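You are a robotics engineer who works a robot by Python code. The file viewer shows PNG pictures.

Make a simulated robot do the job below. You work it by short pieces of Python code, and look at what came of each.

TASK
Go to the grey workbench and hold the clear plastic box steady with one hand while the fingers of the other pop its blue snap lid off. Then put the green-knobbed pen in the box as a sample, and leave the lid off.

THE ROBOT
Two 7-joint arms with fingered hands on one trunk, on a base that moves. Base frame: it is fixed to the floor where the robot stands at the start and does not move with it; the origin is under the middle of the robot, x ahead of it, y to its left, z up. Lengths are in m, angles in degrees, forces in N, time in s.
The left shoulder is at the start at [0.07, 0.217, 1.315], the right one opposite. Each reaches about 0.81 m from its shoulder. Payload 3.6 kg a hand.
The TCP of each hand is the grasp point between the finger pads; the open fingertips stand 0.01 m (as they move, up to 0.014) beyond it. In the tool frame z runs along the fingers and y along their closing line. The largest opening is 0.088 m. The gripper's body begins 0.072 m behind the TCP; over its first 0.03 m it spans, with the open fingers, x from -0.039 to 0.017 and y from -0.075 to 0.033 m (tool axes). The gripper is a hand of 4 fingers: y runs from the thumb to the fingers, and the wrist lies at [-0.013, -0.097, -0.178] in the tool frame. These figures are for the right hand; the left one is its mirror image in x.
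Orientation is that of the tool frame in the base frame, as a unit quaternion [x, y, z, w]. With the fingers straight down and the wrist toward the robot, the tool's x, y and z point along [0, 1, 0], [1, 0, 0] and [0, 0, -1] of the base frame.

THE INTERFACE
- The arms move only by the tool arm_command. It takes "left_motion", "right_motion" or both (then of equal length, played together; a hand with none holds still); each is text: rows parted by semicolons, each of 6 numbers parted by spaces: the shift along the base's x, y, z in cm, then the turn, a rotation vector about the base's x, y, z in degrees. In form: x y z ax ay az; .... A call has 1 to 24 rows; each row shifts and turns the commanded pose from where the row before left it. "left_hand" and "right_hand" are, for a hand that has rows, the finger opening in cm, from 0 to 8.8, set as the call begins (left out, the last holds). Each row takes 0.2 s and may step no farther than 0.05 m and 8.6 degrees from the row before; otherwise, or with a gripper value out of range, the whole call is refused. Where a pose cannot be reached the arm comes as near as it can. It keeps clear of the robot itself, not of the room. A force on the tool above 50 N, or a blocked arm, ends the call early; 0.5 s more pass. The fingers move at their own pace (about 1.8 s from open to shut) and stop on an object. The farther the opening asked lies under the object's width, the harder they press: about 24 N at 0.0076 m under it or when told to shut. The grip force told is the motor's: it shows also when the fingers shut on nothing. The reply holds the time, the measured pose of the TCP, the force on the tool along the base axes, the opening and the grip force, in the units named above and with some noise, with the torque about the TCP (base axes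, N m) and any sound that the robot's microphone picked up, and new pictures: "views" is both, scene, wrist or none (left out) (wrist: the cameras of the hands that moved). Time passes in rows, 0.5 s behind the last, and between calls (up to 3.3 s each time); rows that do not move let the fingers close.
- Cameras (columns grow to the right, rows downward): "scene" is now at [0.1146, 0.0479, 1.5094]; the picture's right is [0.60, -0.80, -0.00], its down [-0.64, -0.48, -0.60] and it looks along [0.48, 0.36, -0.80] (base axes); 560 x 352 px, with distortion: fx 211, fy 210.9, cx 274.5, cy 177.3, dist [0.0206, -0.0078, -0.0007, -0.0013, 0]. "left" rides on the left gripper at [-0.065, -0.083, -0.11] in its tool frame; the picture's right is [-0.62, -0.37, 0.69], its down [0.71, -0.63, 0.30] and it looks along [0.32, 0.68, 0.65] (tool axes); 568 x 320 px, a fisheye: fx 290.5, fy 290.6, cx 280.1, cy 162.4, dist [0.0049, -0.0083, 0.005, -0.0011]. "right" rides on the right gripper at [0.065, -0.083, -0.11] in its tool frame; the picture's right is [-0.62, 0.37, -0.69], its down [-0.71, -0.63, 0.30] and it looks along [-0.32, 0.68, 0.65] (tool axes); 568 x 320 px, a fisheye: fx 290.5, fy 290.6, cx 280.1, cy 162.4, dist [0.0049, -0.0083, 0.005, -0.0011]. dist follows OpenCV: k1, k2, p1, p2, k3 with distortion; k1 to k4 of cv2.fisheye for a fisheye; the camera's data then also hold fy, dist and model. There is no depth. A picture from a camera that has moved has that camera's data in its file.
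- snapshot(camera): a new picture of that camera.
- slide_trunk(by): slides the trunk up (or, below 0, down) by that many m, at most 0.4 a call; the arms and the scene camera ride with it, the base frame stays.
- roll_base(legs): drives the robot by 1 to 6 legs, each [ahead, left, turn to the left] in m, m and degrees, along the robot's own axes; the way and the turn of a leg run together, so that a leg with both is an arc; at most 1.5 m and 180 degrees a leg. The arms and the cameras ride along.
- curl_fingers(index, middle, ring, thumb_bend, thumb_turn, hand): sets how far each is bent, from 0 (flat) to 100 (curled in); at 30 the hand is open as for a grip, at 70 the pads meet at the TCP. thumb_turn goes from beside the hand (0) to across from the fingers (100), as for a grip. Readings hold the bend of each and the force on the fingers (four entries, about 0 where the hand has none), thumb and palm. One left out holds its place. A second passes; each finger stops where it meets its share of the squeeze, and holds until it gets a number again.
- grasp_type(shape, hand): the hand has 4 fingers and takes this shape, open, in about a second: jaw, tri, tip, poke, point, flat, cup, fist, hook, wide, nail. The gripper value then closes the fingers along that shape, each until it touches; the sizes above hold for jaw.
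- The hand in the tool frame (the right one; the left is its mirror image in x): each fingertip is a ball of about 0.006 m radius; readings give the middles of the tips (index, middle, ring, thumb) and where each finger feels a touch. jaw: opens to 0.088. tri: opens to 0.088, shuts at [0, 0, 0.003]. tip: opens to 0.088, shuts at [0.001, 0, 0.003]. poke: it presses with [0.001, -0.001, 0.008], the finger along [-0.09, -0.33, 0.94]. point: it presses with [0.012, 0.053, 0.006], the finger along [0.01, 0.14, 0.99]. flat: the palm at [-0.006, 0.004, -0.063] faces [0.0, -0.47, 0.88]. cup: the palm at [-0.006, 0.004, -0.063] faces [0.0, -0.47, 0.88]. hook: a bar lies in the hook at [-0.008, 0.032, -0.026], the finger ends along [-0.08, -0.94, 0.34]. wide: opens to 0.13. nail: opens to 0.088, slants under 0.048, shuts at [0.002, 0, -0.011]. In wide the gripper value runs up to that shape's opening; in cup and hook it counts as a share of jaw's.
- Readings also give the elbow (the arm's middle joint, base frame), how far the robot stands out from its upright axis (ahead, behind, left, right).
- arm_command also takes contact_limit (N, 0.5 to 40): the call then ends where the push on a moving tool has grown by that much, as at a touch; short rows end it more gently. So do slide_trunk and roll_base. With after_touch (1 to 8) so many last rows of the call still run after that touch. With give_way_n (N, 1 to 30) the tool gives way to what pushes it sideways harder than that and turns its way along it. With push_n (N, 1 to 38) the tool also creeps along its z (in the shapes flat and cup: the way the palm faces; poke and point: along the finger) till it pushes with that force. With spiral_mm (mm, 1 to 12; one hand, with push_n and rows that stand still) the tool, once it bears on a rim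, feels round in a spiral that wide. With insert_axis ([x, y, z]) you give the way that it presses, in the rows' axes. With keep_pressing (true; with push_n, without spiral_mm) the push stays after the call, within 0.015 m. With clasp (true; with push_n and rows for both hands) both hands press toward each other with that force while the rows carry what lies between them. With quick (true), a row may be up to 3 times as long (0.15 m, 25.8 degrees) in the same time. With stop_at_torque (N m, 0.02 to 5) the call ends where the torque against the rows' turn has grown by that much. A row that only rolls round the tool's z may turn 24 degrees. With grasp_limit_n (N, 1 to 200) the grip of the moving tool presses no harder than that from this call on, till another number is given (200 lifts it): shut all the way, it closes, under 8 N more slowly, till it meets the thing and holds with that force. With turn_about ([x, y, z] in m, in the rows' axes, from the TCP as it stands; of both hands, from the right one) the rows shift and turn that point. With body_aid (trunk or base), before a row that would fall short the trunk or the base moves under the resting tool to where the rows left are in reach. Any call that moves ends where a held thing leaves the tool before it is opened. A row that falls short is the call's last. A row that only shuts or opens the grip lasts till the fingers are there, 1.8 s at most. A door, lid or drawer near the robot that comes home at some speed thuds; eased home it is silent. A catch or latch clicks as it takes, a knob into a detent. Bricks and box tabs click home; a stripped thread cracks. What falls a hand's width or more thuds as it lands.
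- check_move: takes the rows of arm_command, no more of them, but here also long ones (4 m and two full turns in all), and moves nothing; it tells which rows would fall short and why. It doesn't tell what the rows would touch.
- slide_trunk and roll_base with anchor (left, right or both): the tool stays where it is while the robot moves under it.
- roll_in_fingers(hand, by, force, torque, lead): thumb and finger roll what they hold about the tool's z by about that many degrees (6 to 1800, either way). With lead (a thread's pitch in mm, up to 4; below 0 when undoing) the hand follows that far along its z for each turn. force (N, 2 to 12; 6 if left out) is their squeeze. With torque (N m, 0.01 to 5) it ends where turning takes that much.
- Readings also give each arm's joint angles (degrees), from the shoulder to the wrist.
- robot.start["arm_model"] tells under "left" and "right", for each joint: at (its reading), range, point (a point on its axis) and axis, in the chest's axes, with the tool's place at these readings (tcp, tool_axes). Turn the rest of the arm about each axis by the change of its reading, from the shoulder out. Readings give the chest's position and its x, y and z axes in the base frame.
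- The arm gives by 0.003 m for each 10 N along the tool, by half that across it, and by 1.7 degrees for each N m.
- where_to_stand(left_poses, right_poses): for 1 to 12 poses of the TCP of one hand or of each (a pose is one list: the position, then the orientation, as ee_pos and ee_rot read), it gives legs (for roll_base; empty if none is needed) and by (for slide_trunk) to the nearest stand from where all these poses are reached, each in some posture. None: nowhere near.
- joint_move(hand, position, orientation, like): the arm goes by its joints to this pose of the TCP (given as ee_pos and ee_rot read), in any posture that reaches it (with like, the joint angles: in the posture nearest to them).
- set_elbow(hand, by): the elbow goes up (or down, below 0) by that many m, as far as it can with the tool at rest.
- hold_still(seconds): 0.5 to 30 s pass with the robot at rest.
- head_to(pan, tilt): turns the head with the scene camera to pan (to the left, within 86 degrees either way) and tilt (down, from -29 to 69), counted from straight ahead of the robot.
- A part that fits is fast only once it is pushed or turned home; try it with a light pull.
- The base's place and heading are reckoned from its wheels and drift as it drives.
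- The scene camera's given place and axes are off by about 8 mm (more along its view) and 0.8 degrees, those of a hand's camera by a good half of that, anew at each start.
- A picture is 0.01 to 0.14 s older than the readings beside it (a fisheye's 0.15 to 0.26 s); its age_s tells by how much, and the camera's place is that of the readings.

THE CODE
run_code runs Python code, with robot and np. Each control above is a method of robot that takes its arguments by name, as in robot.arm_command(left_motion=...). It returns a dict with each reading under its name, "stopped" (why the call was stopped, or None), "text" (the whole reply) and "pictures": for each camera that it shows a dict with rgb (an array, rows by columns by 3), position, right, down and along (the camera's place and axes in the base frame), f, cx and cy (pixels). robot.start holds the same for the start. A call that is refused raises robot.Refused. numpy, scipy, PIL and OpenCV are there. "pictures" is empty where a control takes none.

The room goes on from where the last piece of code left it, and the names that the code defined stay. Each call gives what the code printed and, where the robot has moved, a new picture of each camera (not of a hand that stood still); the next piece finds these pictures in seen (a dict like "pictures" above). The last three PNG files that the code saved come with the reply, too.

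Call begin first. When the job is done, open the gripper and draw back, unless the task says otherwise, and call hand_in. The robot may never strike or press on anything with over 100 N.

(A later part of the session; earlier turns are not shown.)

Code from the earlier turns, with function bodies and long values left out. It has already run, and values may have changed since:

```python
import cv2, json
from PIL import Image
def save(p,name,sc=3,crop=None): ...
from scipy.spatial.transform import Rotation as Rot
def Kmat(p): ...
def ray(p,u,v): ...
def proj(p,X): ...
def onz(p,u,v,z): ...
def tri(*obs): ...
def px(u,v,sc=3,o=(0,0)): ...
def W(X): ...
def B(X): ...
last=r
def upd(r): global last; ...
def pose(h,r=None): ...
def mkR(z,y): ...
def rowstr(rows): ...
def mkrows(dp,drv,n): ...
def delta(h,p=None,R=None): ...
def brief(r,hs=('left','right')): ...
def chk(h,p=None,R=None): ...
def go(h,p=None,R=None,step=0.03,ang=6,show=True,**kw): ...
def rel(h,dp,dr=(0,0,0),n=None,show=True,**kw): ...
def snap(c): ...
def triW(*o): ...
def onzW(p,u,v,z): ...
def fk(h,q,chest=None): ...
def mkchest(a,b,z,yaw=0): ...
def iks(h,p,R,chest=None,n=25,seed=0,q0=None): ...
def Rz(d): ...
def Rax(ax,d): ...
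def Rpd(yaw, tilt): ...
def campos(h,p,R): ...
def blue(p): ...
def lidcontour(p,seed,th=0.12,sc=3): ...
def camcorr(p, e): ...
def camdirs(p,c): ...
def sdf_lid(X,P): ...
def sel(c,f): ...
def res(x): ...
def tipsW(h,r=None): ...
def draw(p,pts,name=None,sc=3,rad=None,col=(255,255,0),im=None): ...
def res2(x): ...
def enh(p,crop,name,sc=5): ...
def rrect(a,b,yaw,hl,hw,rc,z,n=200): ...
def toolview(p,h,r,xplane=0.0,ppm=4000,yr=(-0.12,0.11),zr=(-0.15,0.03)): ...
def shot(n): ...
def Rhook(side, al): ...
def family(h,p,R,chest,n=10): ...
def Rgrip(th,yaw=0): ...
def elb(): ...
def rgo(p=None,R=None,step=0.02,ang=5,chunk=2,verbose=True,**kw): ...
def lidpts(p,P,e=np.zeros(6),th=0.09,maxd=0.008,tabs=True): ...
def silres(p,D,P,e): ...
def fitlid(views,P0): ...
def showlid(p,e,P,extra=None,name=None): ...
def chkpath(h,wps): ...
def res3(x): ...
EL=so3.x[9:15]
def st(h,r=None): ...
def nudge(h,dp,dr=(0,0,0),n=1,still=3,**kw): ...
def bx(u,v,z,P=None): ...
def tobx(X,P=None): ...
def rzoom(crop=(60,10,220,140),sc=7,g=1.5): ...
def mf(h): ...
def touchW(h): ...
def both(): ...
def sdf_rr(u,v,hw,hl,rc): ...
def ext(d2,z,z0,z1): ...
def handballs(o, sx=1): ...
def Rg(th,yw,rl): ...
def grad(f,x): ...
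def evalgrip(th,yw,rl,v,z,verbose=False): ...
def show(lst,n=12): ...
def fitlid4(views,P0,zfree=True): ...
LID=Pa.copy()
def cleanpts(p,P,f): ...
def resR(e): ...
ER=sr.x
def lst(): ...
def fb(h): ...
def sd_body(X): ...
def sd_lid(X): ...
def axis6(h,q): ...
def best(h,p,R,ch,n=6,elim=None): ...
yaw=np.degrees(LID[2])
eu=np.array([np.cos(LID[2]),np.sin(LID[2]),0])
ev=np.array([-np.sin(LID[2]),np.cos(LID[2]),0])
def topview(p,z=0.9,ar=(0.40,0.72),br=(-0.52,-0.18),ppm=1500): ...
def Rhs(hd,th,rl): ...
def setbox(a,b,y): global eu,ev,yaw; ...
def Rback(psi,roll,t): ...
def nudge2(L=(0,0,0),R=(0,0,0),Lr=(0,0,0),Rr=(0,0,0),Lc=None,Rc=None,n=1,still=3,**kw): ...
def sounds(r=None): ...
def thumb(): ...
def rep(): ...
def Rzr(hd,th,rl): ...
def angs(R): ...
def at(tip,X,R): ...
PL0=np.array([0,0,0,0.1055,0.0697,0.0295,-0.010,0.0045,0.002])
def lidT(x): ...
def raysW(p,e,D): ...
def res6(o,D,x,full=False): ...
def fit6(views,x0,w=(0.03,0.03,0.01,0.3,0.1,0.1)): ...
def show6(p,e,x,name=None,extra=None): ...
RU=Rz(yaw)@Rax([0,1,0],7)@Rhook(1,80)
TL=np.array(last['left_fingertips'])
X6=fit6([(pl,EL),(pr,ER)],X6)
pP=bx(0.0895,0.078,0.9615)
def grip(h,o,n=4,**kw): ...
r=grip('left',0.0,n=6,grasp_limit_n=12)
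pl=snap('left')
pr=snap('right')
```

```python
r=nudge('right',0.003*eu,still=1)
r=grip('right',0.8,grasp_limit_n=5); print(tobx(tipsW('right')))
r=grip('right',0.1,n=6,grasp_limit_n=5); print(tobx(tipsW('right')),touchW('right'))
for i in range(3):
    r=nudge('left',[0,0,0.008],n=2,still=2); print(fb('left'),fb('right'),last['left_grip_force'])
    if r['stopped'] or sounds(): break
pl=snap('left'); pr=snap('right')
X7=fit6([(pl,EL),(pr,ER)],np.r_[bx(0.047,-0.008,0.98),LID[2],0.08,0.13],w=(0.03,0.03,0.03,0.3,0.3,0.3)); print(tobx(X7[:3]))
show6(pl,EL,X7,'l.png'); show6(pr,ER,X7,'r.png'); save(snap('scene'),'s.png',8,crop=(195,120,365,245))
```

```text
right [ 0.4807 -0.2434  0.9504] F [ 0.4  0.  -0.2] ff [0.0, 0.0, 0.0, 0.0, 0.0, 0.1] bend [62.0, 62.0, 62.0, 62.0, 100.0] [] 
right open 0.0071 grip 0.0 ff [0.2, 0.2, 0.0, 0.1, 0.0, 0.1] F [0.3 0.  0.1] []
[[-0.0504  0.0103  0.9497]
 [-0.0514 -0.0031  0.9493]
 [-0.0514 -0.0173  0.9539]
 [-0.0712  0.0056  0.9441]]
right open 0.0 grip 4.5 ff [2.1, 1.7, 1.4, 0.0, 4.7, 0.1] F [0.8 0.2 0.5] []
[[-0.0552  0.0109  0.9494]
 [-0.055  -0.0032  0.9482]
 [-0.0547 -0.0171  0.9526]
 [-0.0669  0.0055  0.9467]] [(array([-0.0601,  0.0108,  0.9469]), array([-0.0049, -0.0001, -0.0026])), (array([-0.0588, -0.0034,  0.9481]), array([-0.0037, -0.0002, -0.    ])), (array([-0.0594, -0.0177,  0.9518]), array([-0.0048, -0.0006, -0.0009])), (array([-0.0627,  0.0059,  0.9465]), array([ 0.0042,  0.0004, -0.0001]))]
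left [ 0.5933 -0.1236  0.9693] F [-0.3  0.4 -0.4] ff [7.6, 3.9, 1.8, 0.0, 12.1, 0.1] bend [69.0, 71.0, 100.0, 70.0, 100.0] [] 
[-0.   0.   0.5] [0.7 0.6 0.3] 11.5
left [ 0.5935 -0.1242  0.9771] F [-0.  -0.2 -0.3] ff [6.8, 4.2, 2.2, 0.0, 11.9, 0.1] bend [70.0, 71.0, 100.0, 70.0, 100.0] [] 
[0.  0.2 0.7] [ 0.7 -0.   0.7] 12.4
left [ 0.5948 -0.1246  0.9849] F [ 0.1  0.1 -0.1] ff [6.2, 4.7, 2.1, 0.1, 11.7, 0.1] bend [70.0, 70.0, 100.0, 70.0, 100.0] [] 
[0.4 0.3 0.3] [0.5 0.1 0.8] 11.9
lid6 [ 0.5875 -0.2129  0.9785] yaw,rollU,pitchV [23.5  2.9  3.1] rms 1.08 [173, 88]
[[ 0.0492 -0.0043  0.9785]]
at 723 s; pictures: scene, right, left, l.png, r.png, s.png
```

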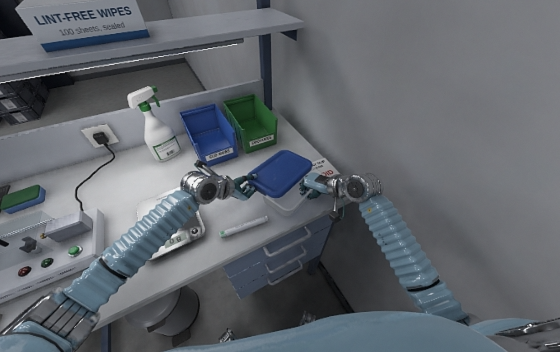

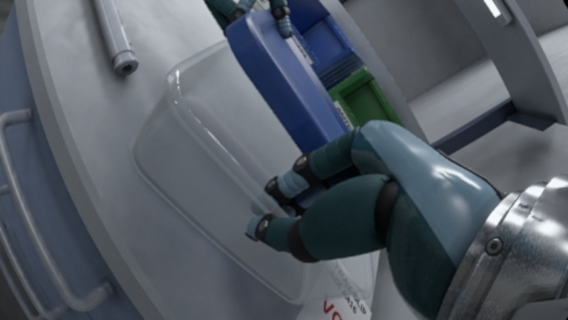

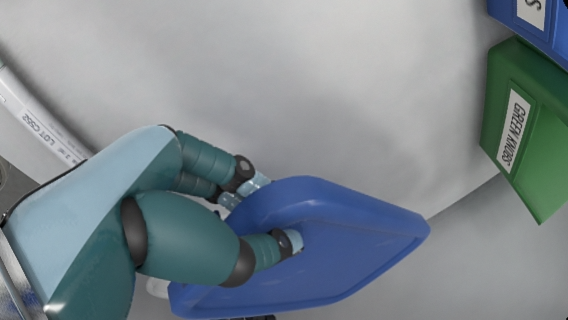

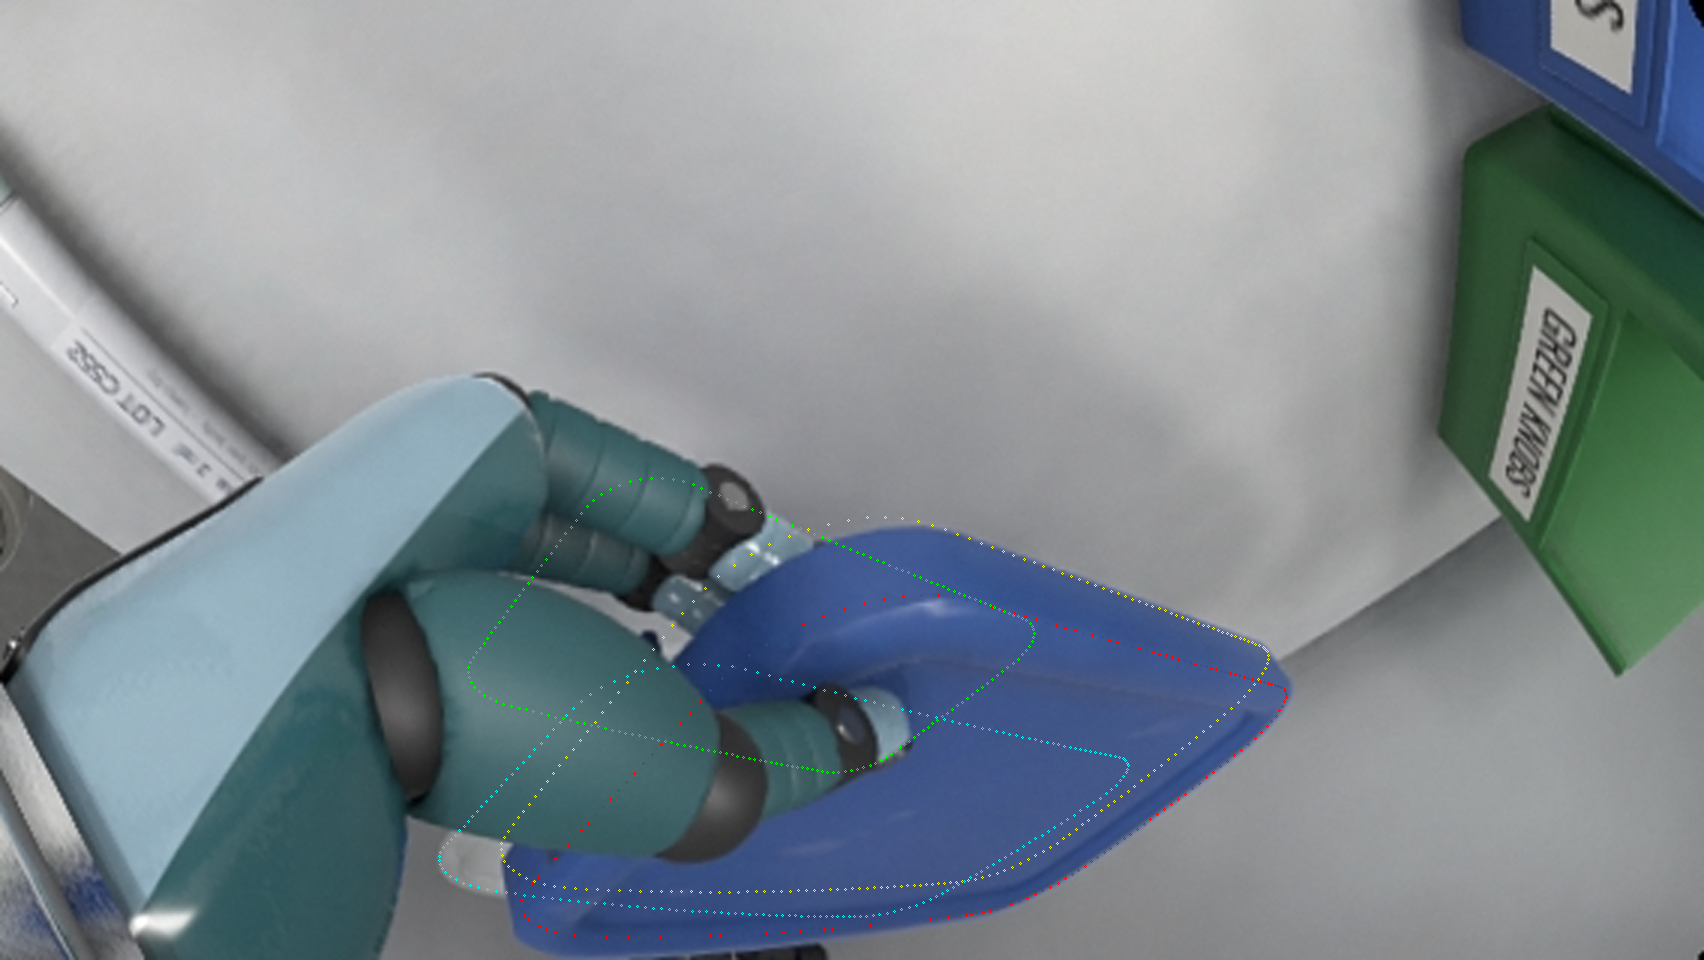

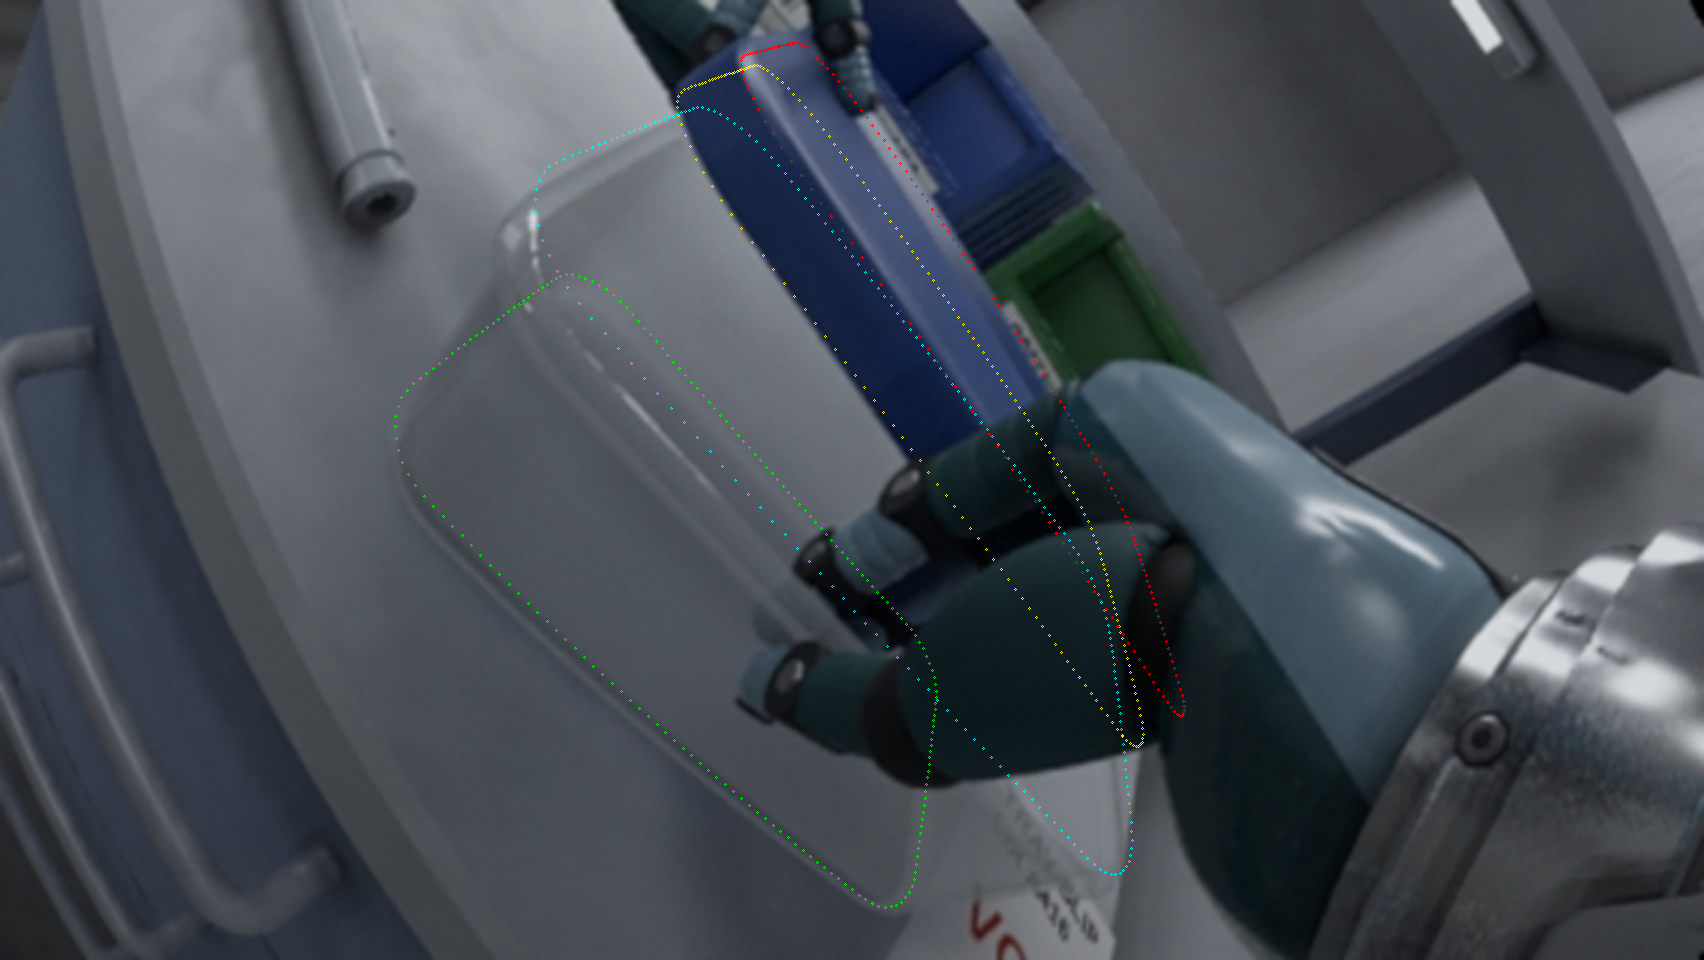

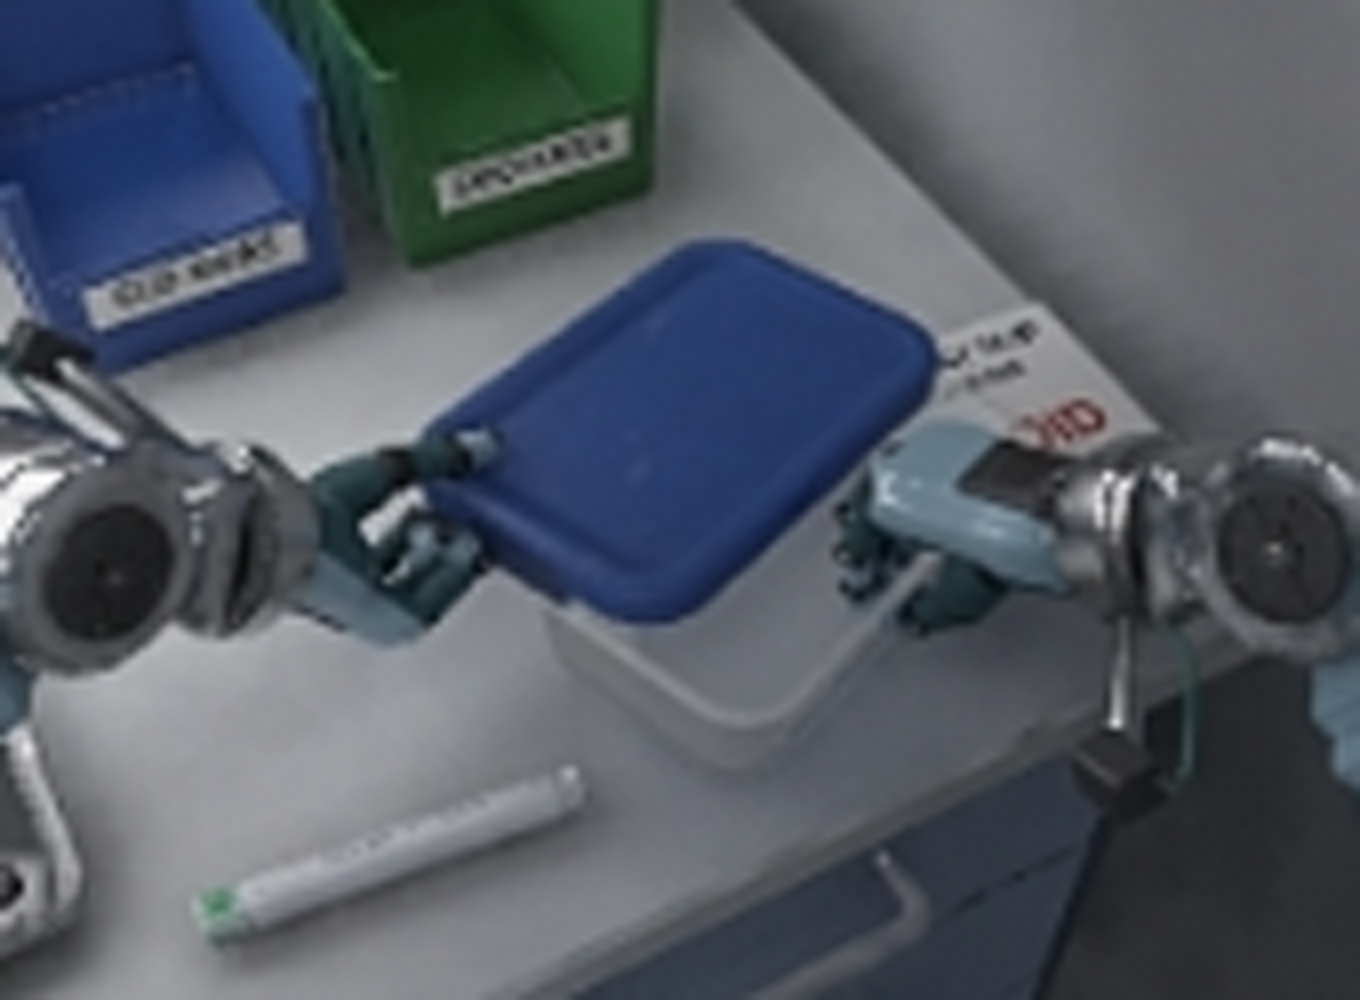

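```python
ps=snap('scene'); pl=snap('left'); pr=snap('right')
save(ps,'s.png',2); save(pl,'l.png',2); save(pr,'r.png',2)
print(X7)
```

```text
[ 0.5875 -0.2129  0.9785  0.4094  0.0498  0.0546]
at 723 s; pictures: s.png, l.png, r.png
```

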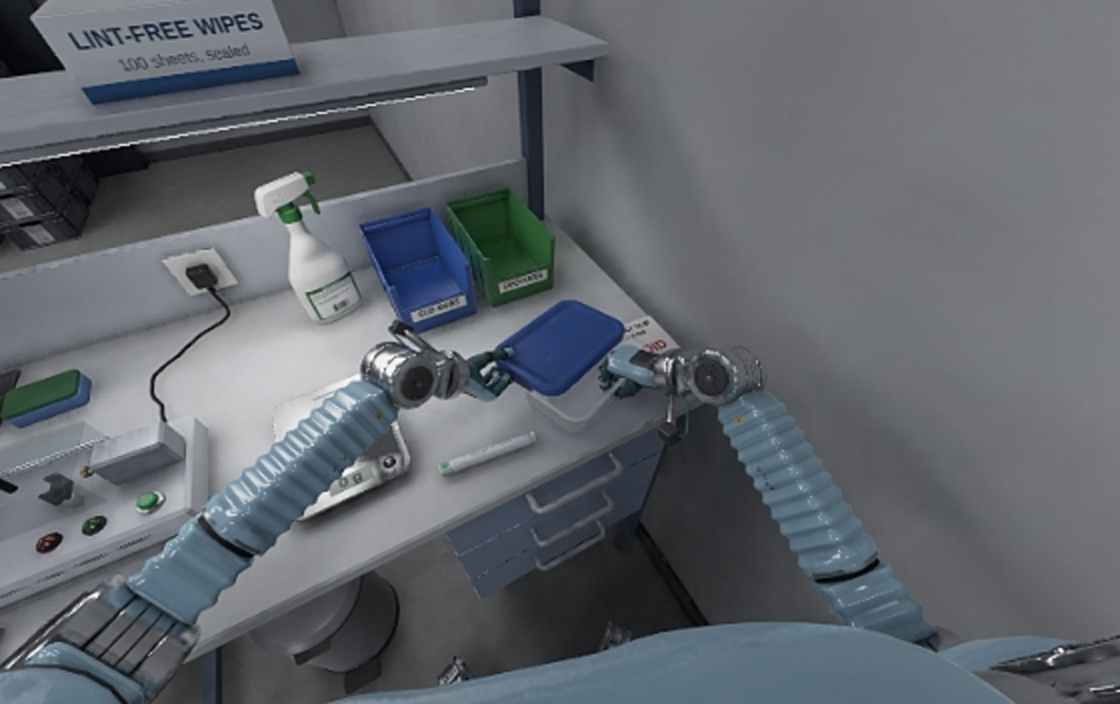

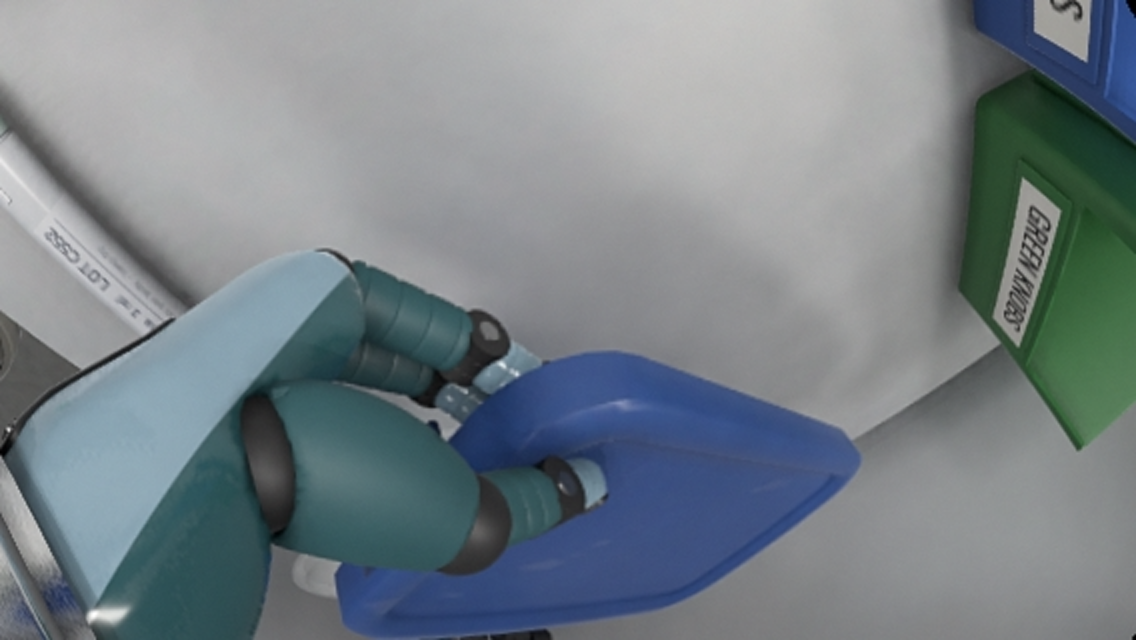

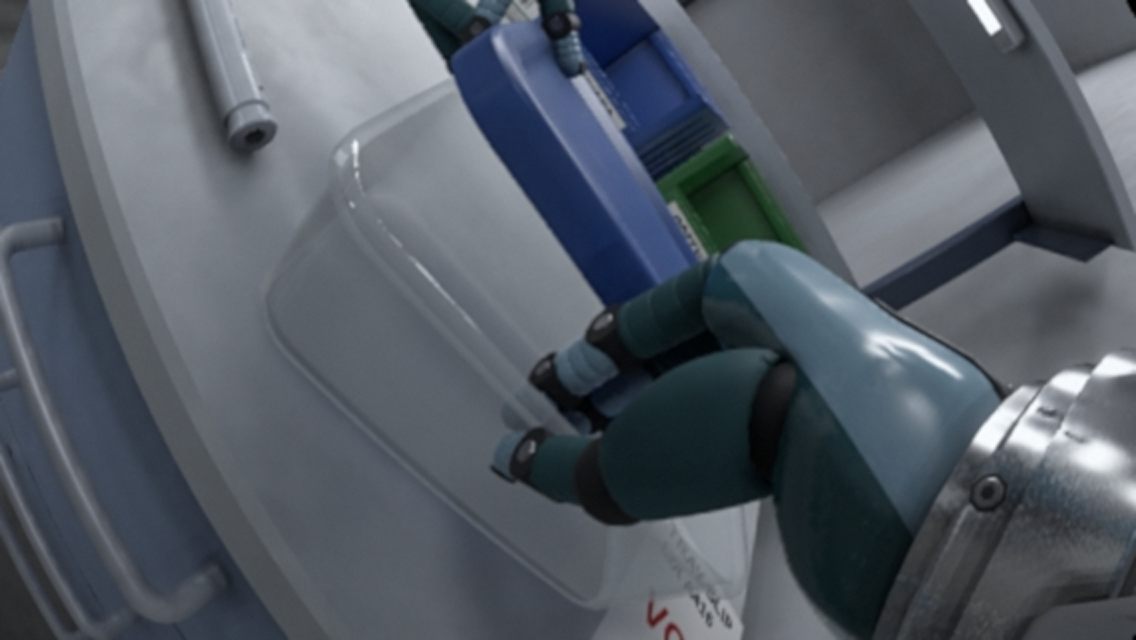

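```python
r=nudge('left',[0,0,0.016],n=4,still=2); rep()
ps=snap('scene'); pl=snap('left'); pr=snap('right')
x=X7.copy(); x[2]+=0.012
X8=fit6([(pl,EL),(pr,ER)],x)
show6(pl,EL,X8,'l.png'); show6(pr,ER,X8,'r.png'); save(ps,'s.png',4,(200,120,400,260))
```

```text
left [ 0.5932 -0.1252  1.0013] F [ 0.8 -0.  -0.5] ff [5.0, 6.1, 1.3, 0.1, 11.7, 0.0] bend [70.0, 70.0, 100.0, 70.0, 100.0] [] 
L [-0.3  0.2 -0.4] [5.0, 6.1, 1.3, 0.1, 11.7, 0.0] th [  84.7   73.  1007.6] | R [0.5 0.  0.8] [1.9, 2.5, 0.8, 0.0, 5.0, 0.0] th [-67.3   5.7 945.7] idx [-56.2  11.  949. ] []
lid6 [ 0.5905 -0.2108  0.9883] yaw,rollU,pitchV [25.4  6.3  0. ] rms 1.07 [181, 75]
at 724 s; pictures: scene, left, l.png, r.png, s.png
```

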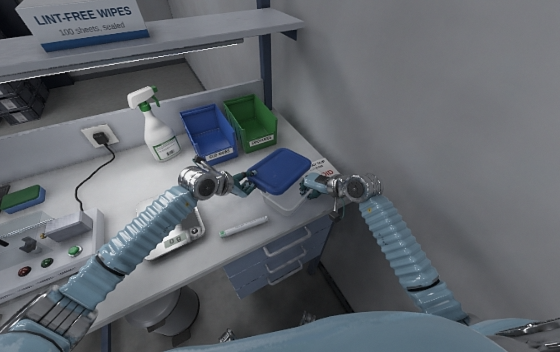

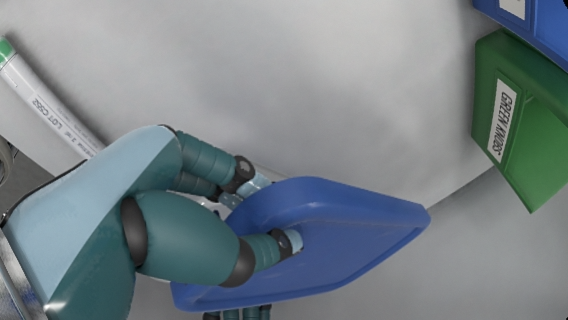

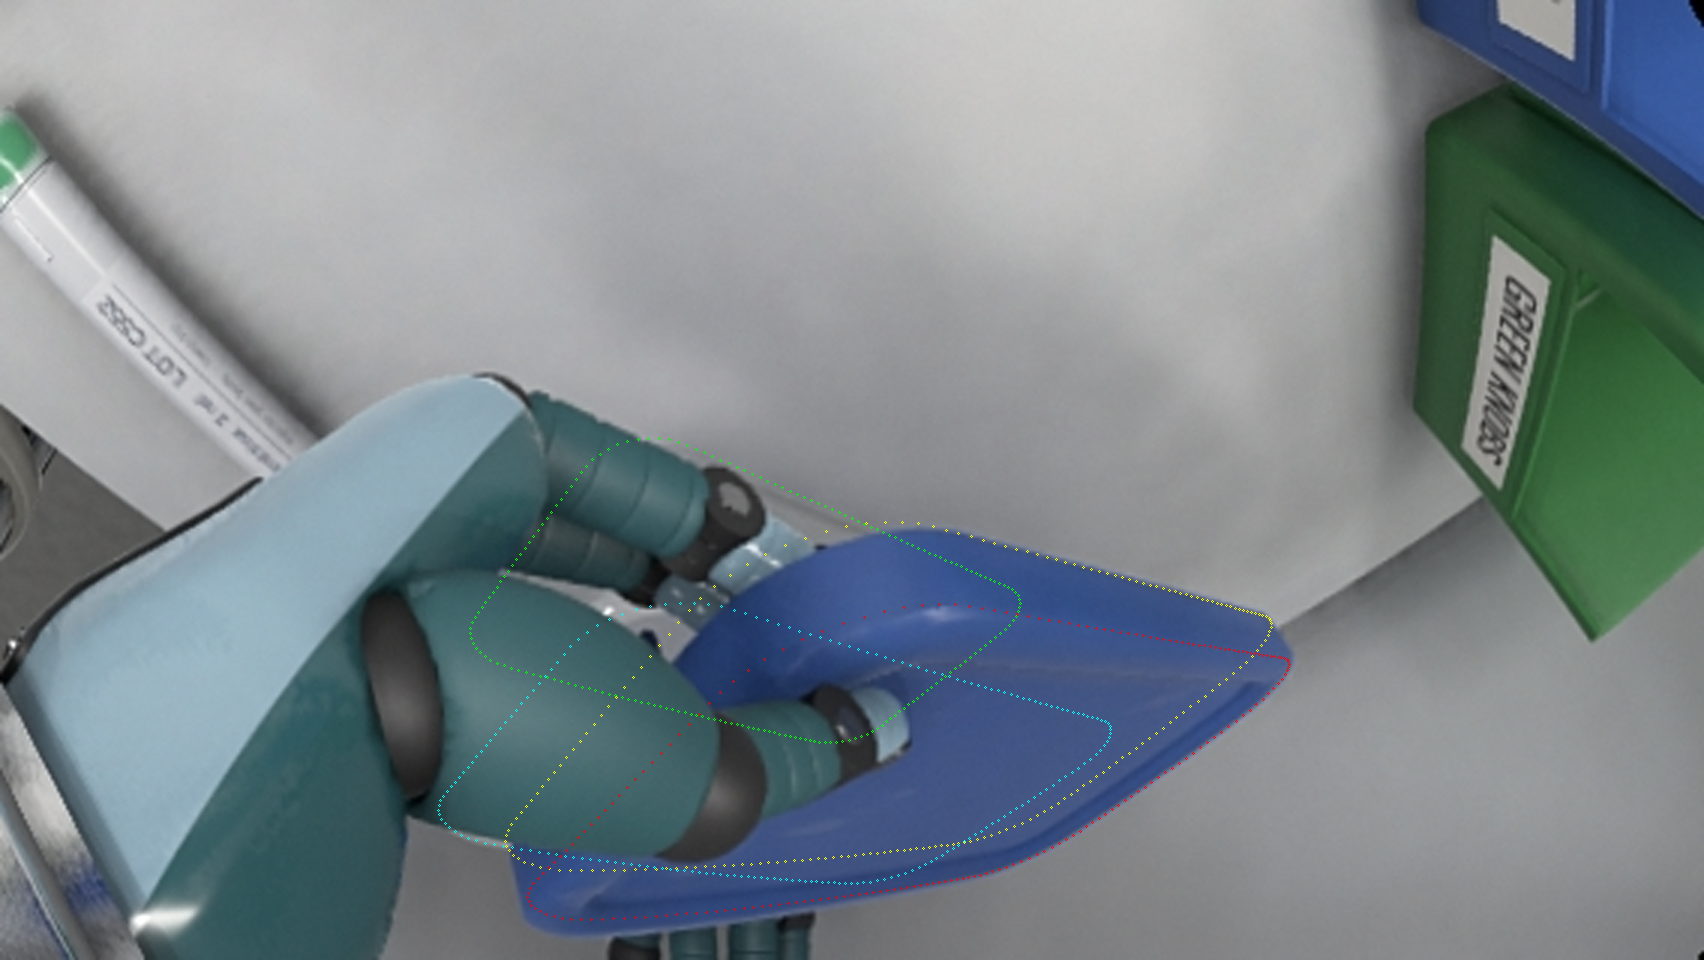

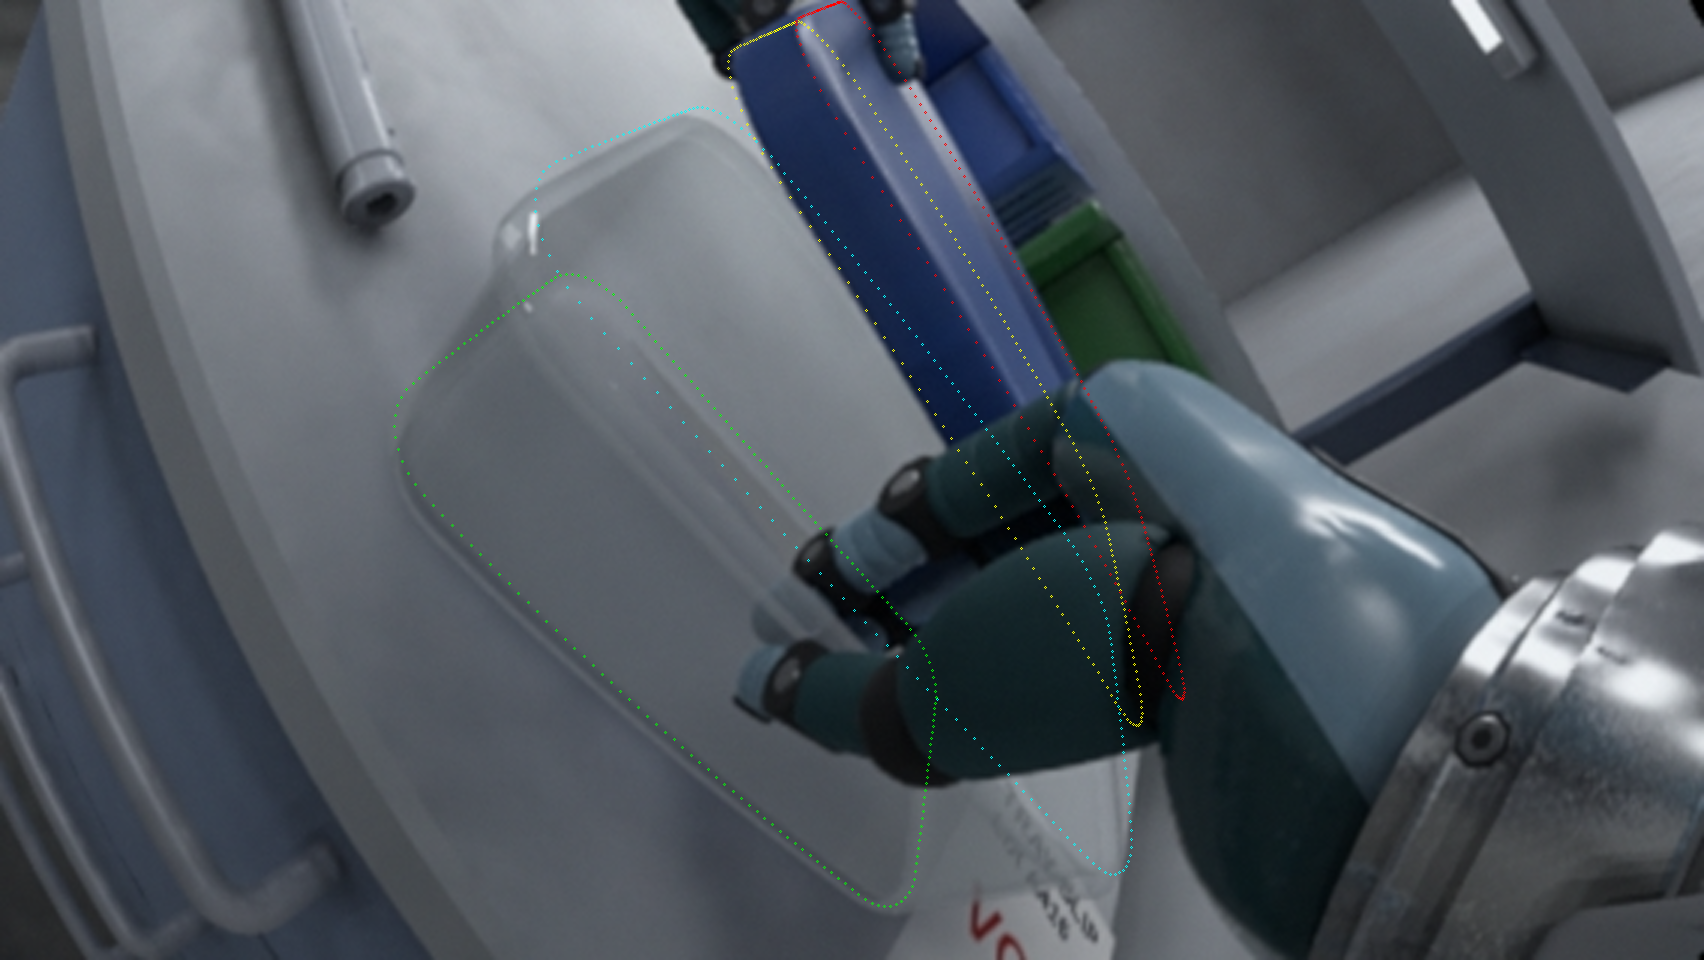

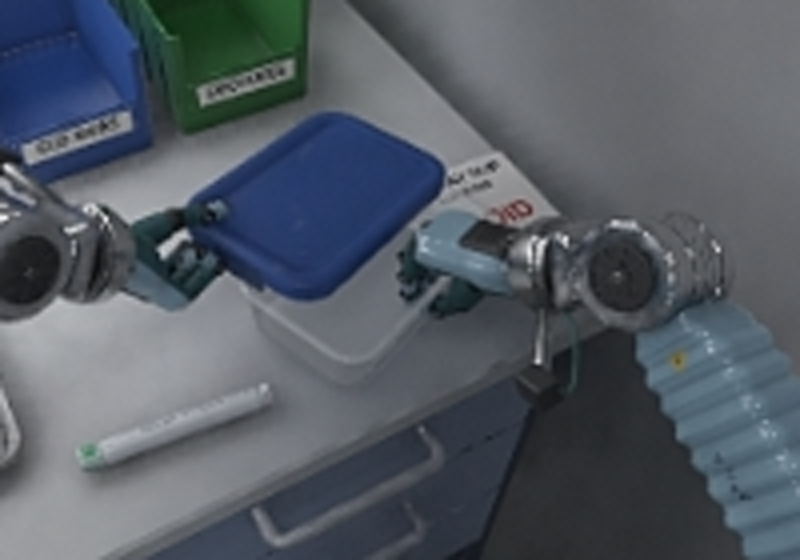

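```python
pl0=pl
r=nudge('left',[0,0,0.024],n=6,still=2); rep()
ps=snap('scene'); pl=snap('left'); pr=snap('right')
x=X8.copy(); x[2]+=0.022
X9=fit6([(pl,EL),(pr,ER)],x)
save(np.vstack([pl0['rgb'],pl['rgb']]),'l.png',2); save(pr,'r.png',2); save(ps,'s.png',4,(200,120,400,260))
```

```text
left [ 0.5944 -0.125   1.0244] F [ 0.3 -0.4 -0.8] ff [4.8, 6.5, 1.8, 0.0, 11.7, 0.1] bend [70.0, 70.0, 100.0, 70.0, 100.0] [] 
L [ 0.3  0.2 -0.5] [4.8, 6.5, 1.8, 0.0, 11.7, 0.1] th [  85.9   72.8 1030.7] | R [ 0.4 -0.4  0.4] [1.9, 2.5, 0.7, 0.0, 5.0, 0.0] th [-67.4   5.7 945.7] idx [-56.2  11.1 949. ] []
lid6 [ 0.5911 -0.2091  1.0144] yaw,rollU,pitchV [24.7  7.1  1.6] rms 1.03 [189, 40]
at 726 s; pictures: scene, left, l.png, r.png, s.png
```

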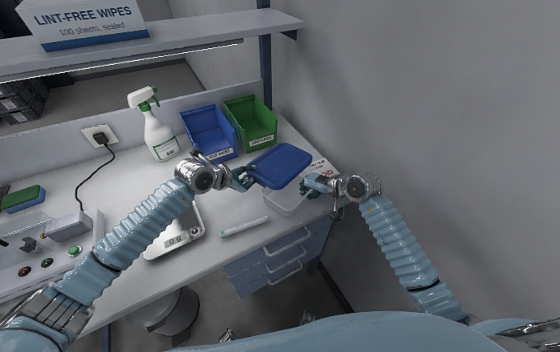

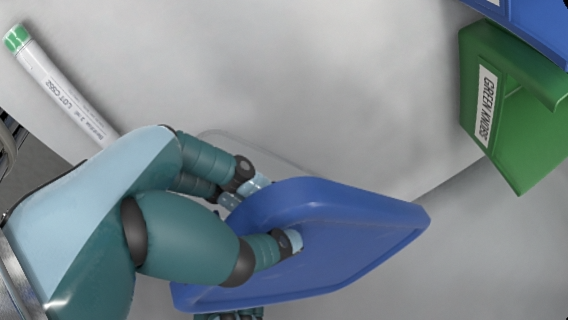

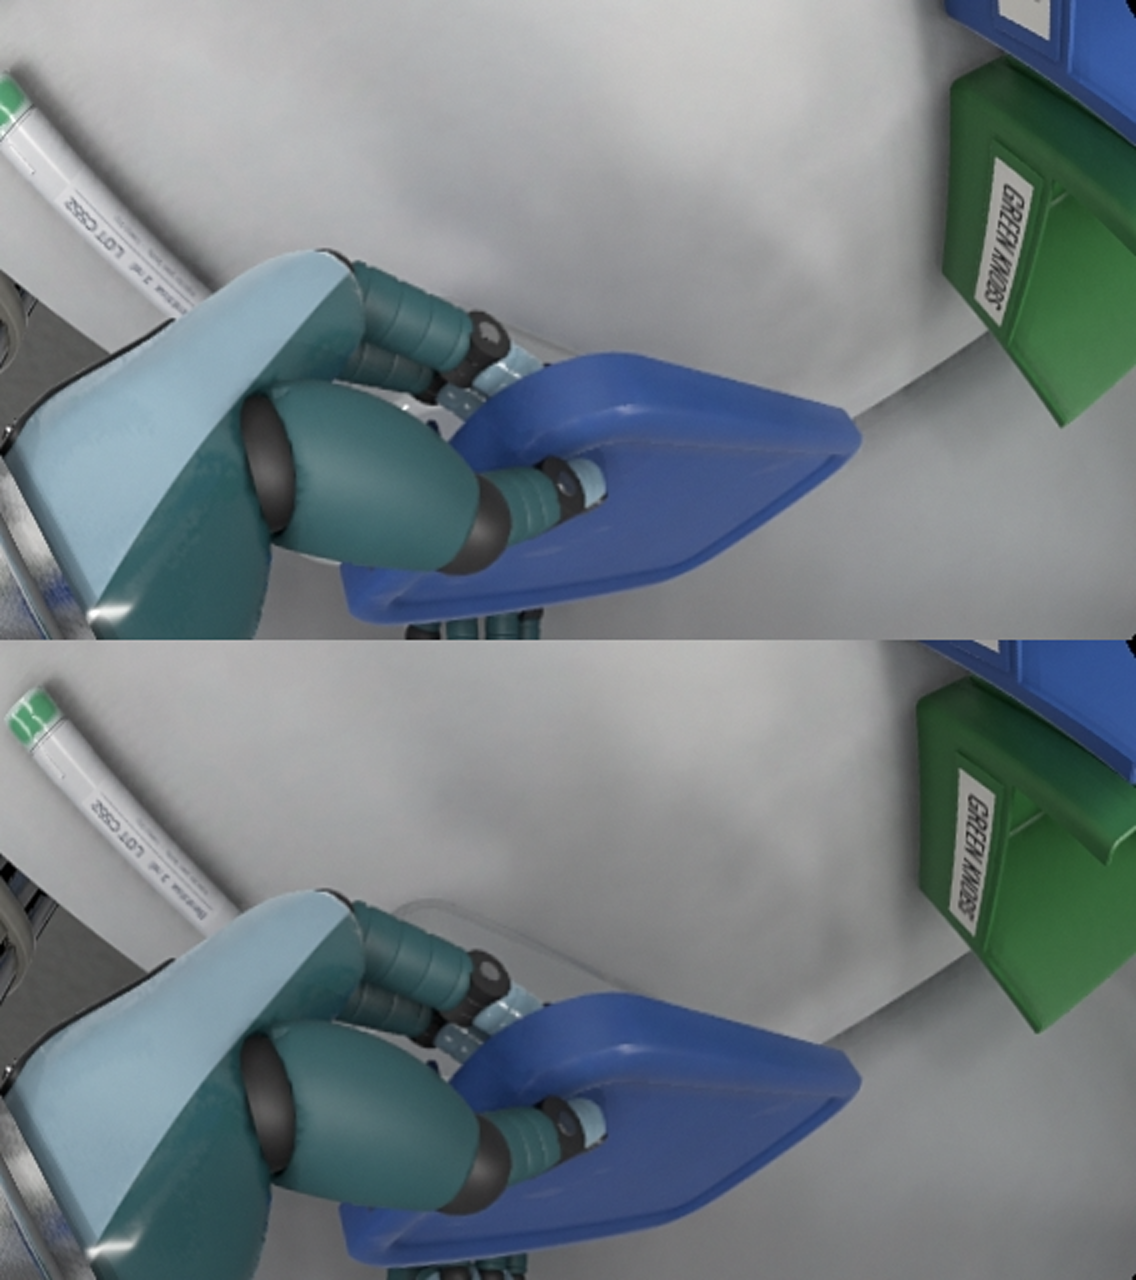

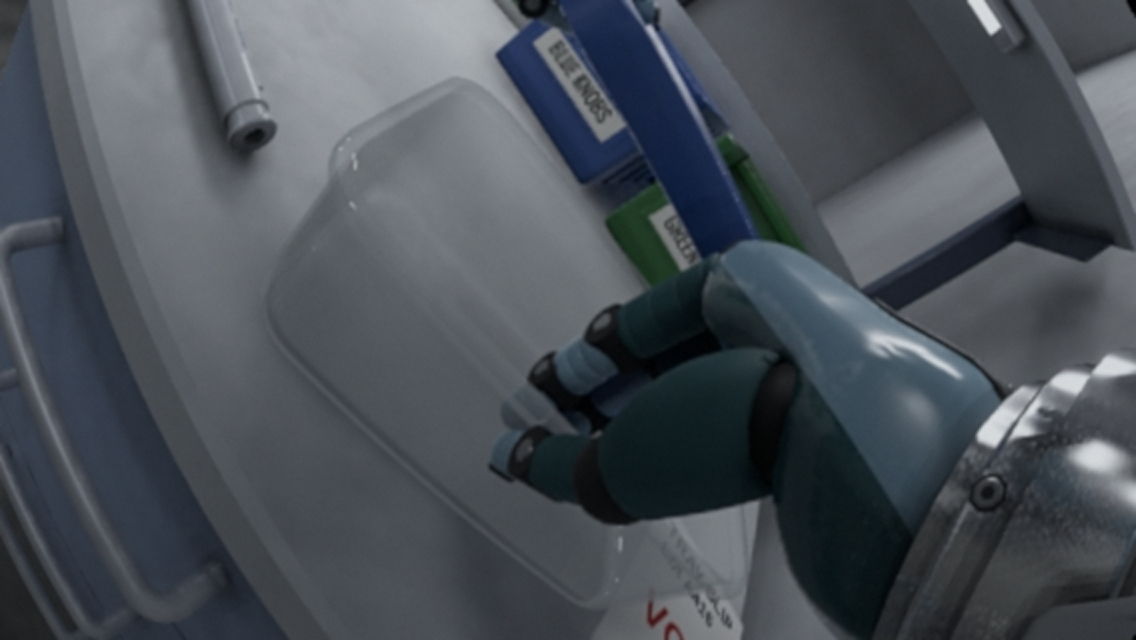

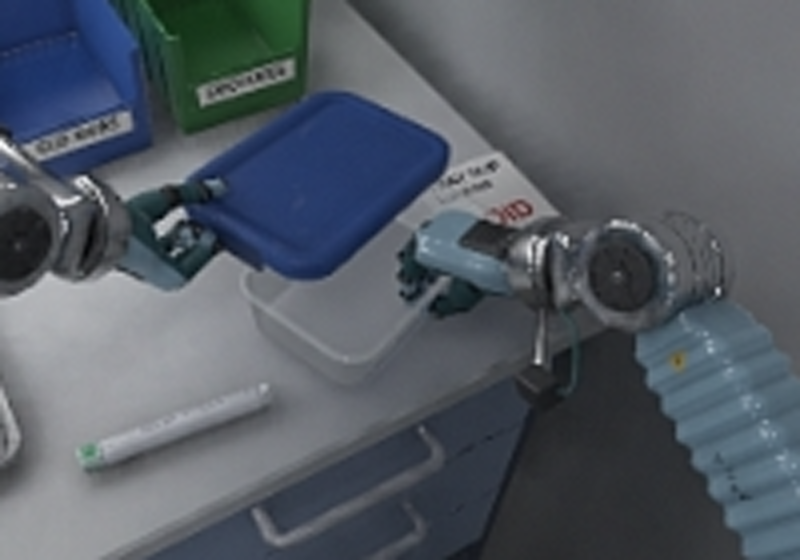

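```python
def tv(p,z=0.9,ar=(0.40,0.9),br=(-0.48,0.22),ppm=1300,polys=()):
    im=topview(p,z,ar,br,ppm)
    for P,col in polys:
        for X in P:
            cv2.circle(im,(int((br[1]-X[1])*ppm),int((ar[1]-X[0])*ppm)),1,col,-1)
    return im
goal=rrect(0.70,-0.13,np.radians(8),*PL0[3:6],0.9)
polys=[(goal,(255,0,0)),(rrect(*LID[:3],0.091,0.0555,0.02,0.901),(0,255,0))]
Image.fromarray(tv(ps,polys=polys)).save('s.png'); Image.fromarray(tv(camcorr(pl,EL),polys=polys)).save('l.png'); Image.fromarray(tv(camcorr(pr,ER),polys=polys)).save('r.png')
print(PL0)
```

```text
[ 0.      0.      0.      0.1055  0.0697  0.0295 -0.01    0.0045  0.002 ]
at 726 s; pictures: s.png, l.png, r.png
```

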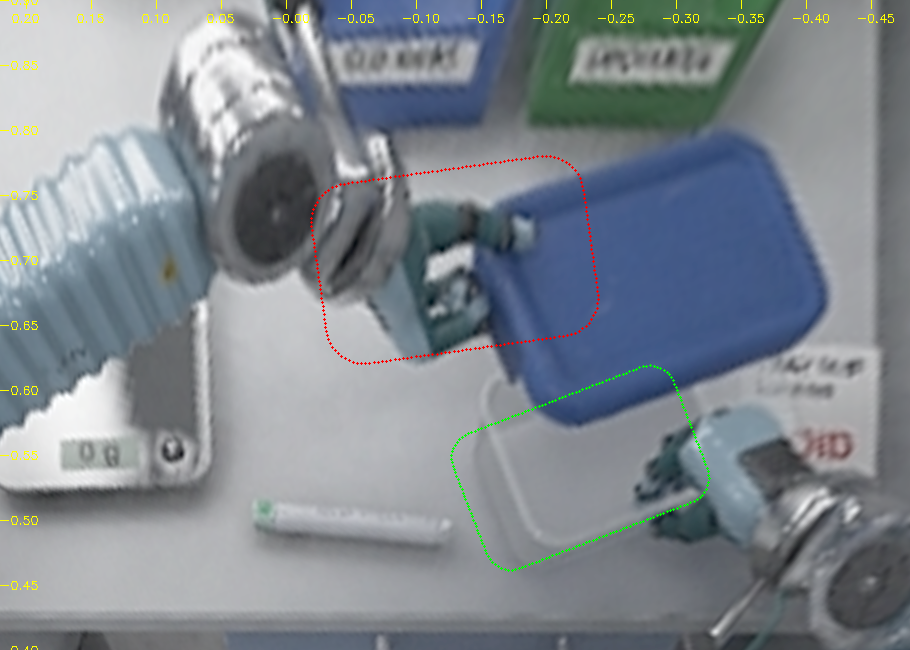

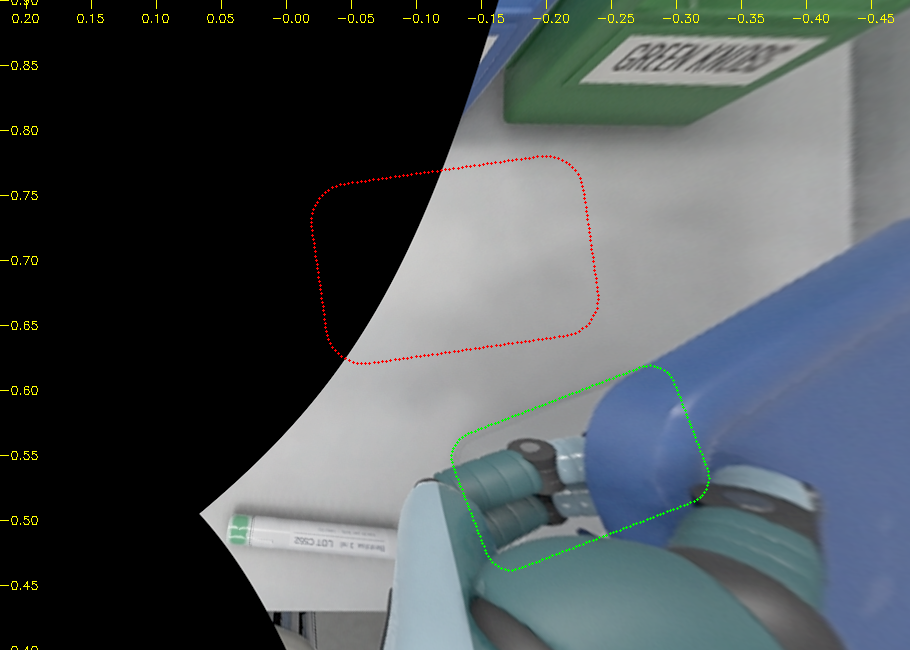

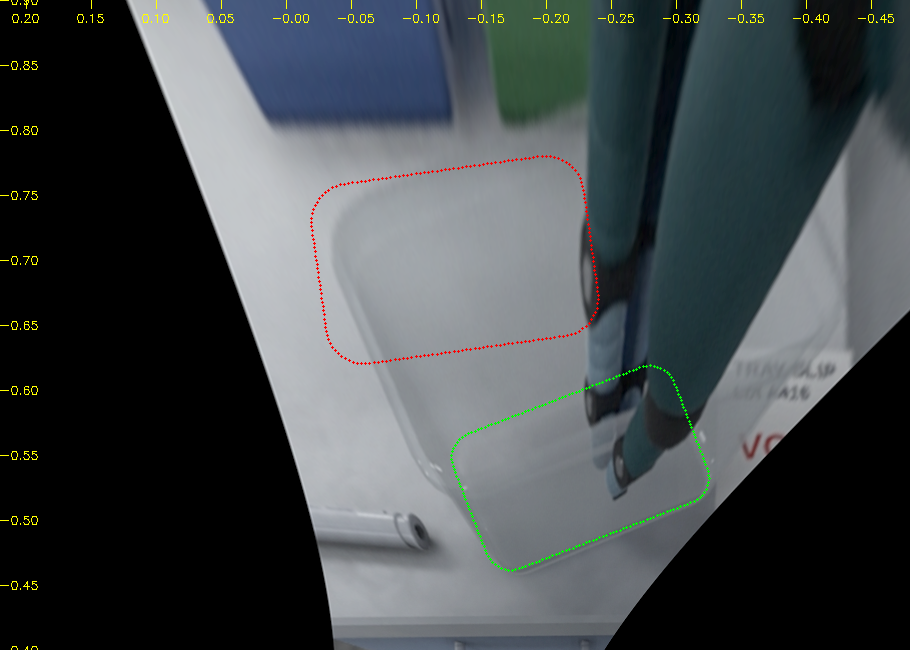

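```python
pH,RH=pose('left'); cL,RLd=lidT(X9)
Rhl=RH.T@RLd; phl=RH.T@(cL-pH)
def hand_for(x):
    c,Rk=lidT(x); R=Rk@Rhl.T; return c-R@phl,R
def lid_now():
    p,R=pose('left'); c=p+R@phl; Rk=R@Rhl
    yaw_=np.arctan2(-Rk[0,1],Rk[1,1]); rv=Rot.from_matrix(Rz(np.degrees(yaw_)).T@Rk).as_rotvec()
    return np.array([*c,yaw_,rv[0],rv[1]])
print(lid_now(), phl)
xa=np.array([0.695,-0.12,1.014,np.radians(8),np.radians(7),0])
xb=np.array([0.695,-0.12,0.945,np.radians(8),np.radians(12),0])
pa,Ra=hand_for(xa); pb,Rb=hand_for(xb)
print(pa,pb); print(Ra.round(2)); print(Rb.round(2))
Rc=Rz(8)@Rhook(1,40); pc=pb+[0,0.01,-0.04]
chkpath('left',[(pa,Ra),(pb,Rb),(pc,Rc),(pc+[0,0.04,0.0],Rc),(pc+[0,0.04,0.08],Rc)])
```

```text
[ 0.5911 -0.2091  1.0144  0.43    0.1234  0.0272] [0.0307 0.0088 0.0785]
[ 0.7222 -0.0405  1.025 ] [ 0.7224 -0.0417  0.9625]
[[-0.99 -0.09  0.05]
 [-0.06  0.06 -1.  ]
 [ 0.09 -0.99 -0.06]]
[[-0.99 -0.11  0.05]
 [-0.07  0.14 -0.99]
 [ 0.1  -0.98 -0.15]]
every row is in reach
left fingertips at the last pose, as now bent (base frame): [[0.607, 0.404, 0.997], [0.595, 0.395, 0.996], [0.565, 0.409, 1.047], [0.606, 0.393, 1.005]]
at 726 s; pictures: scene
```

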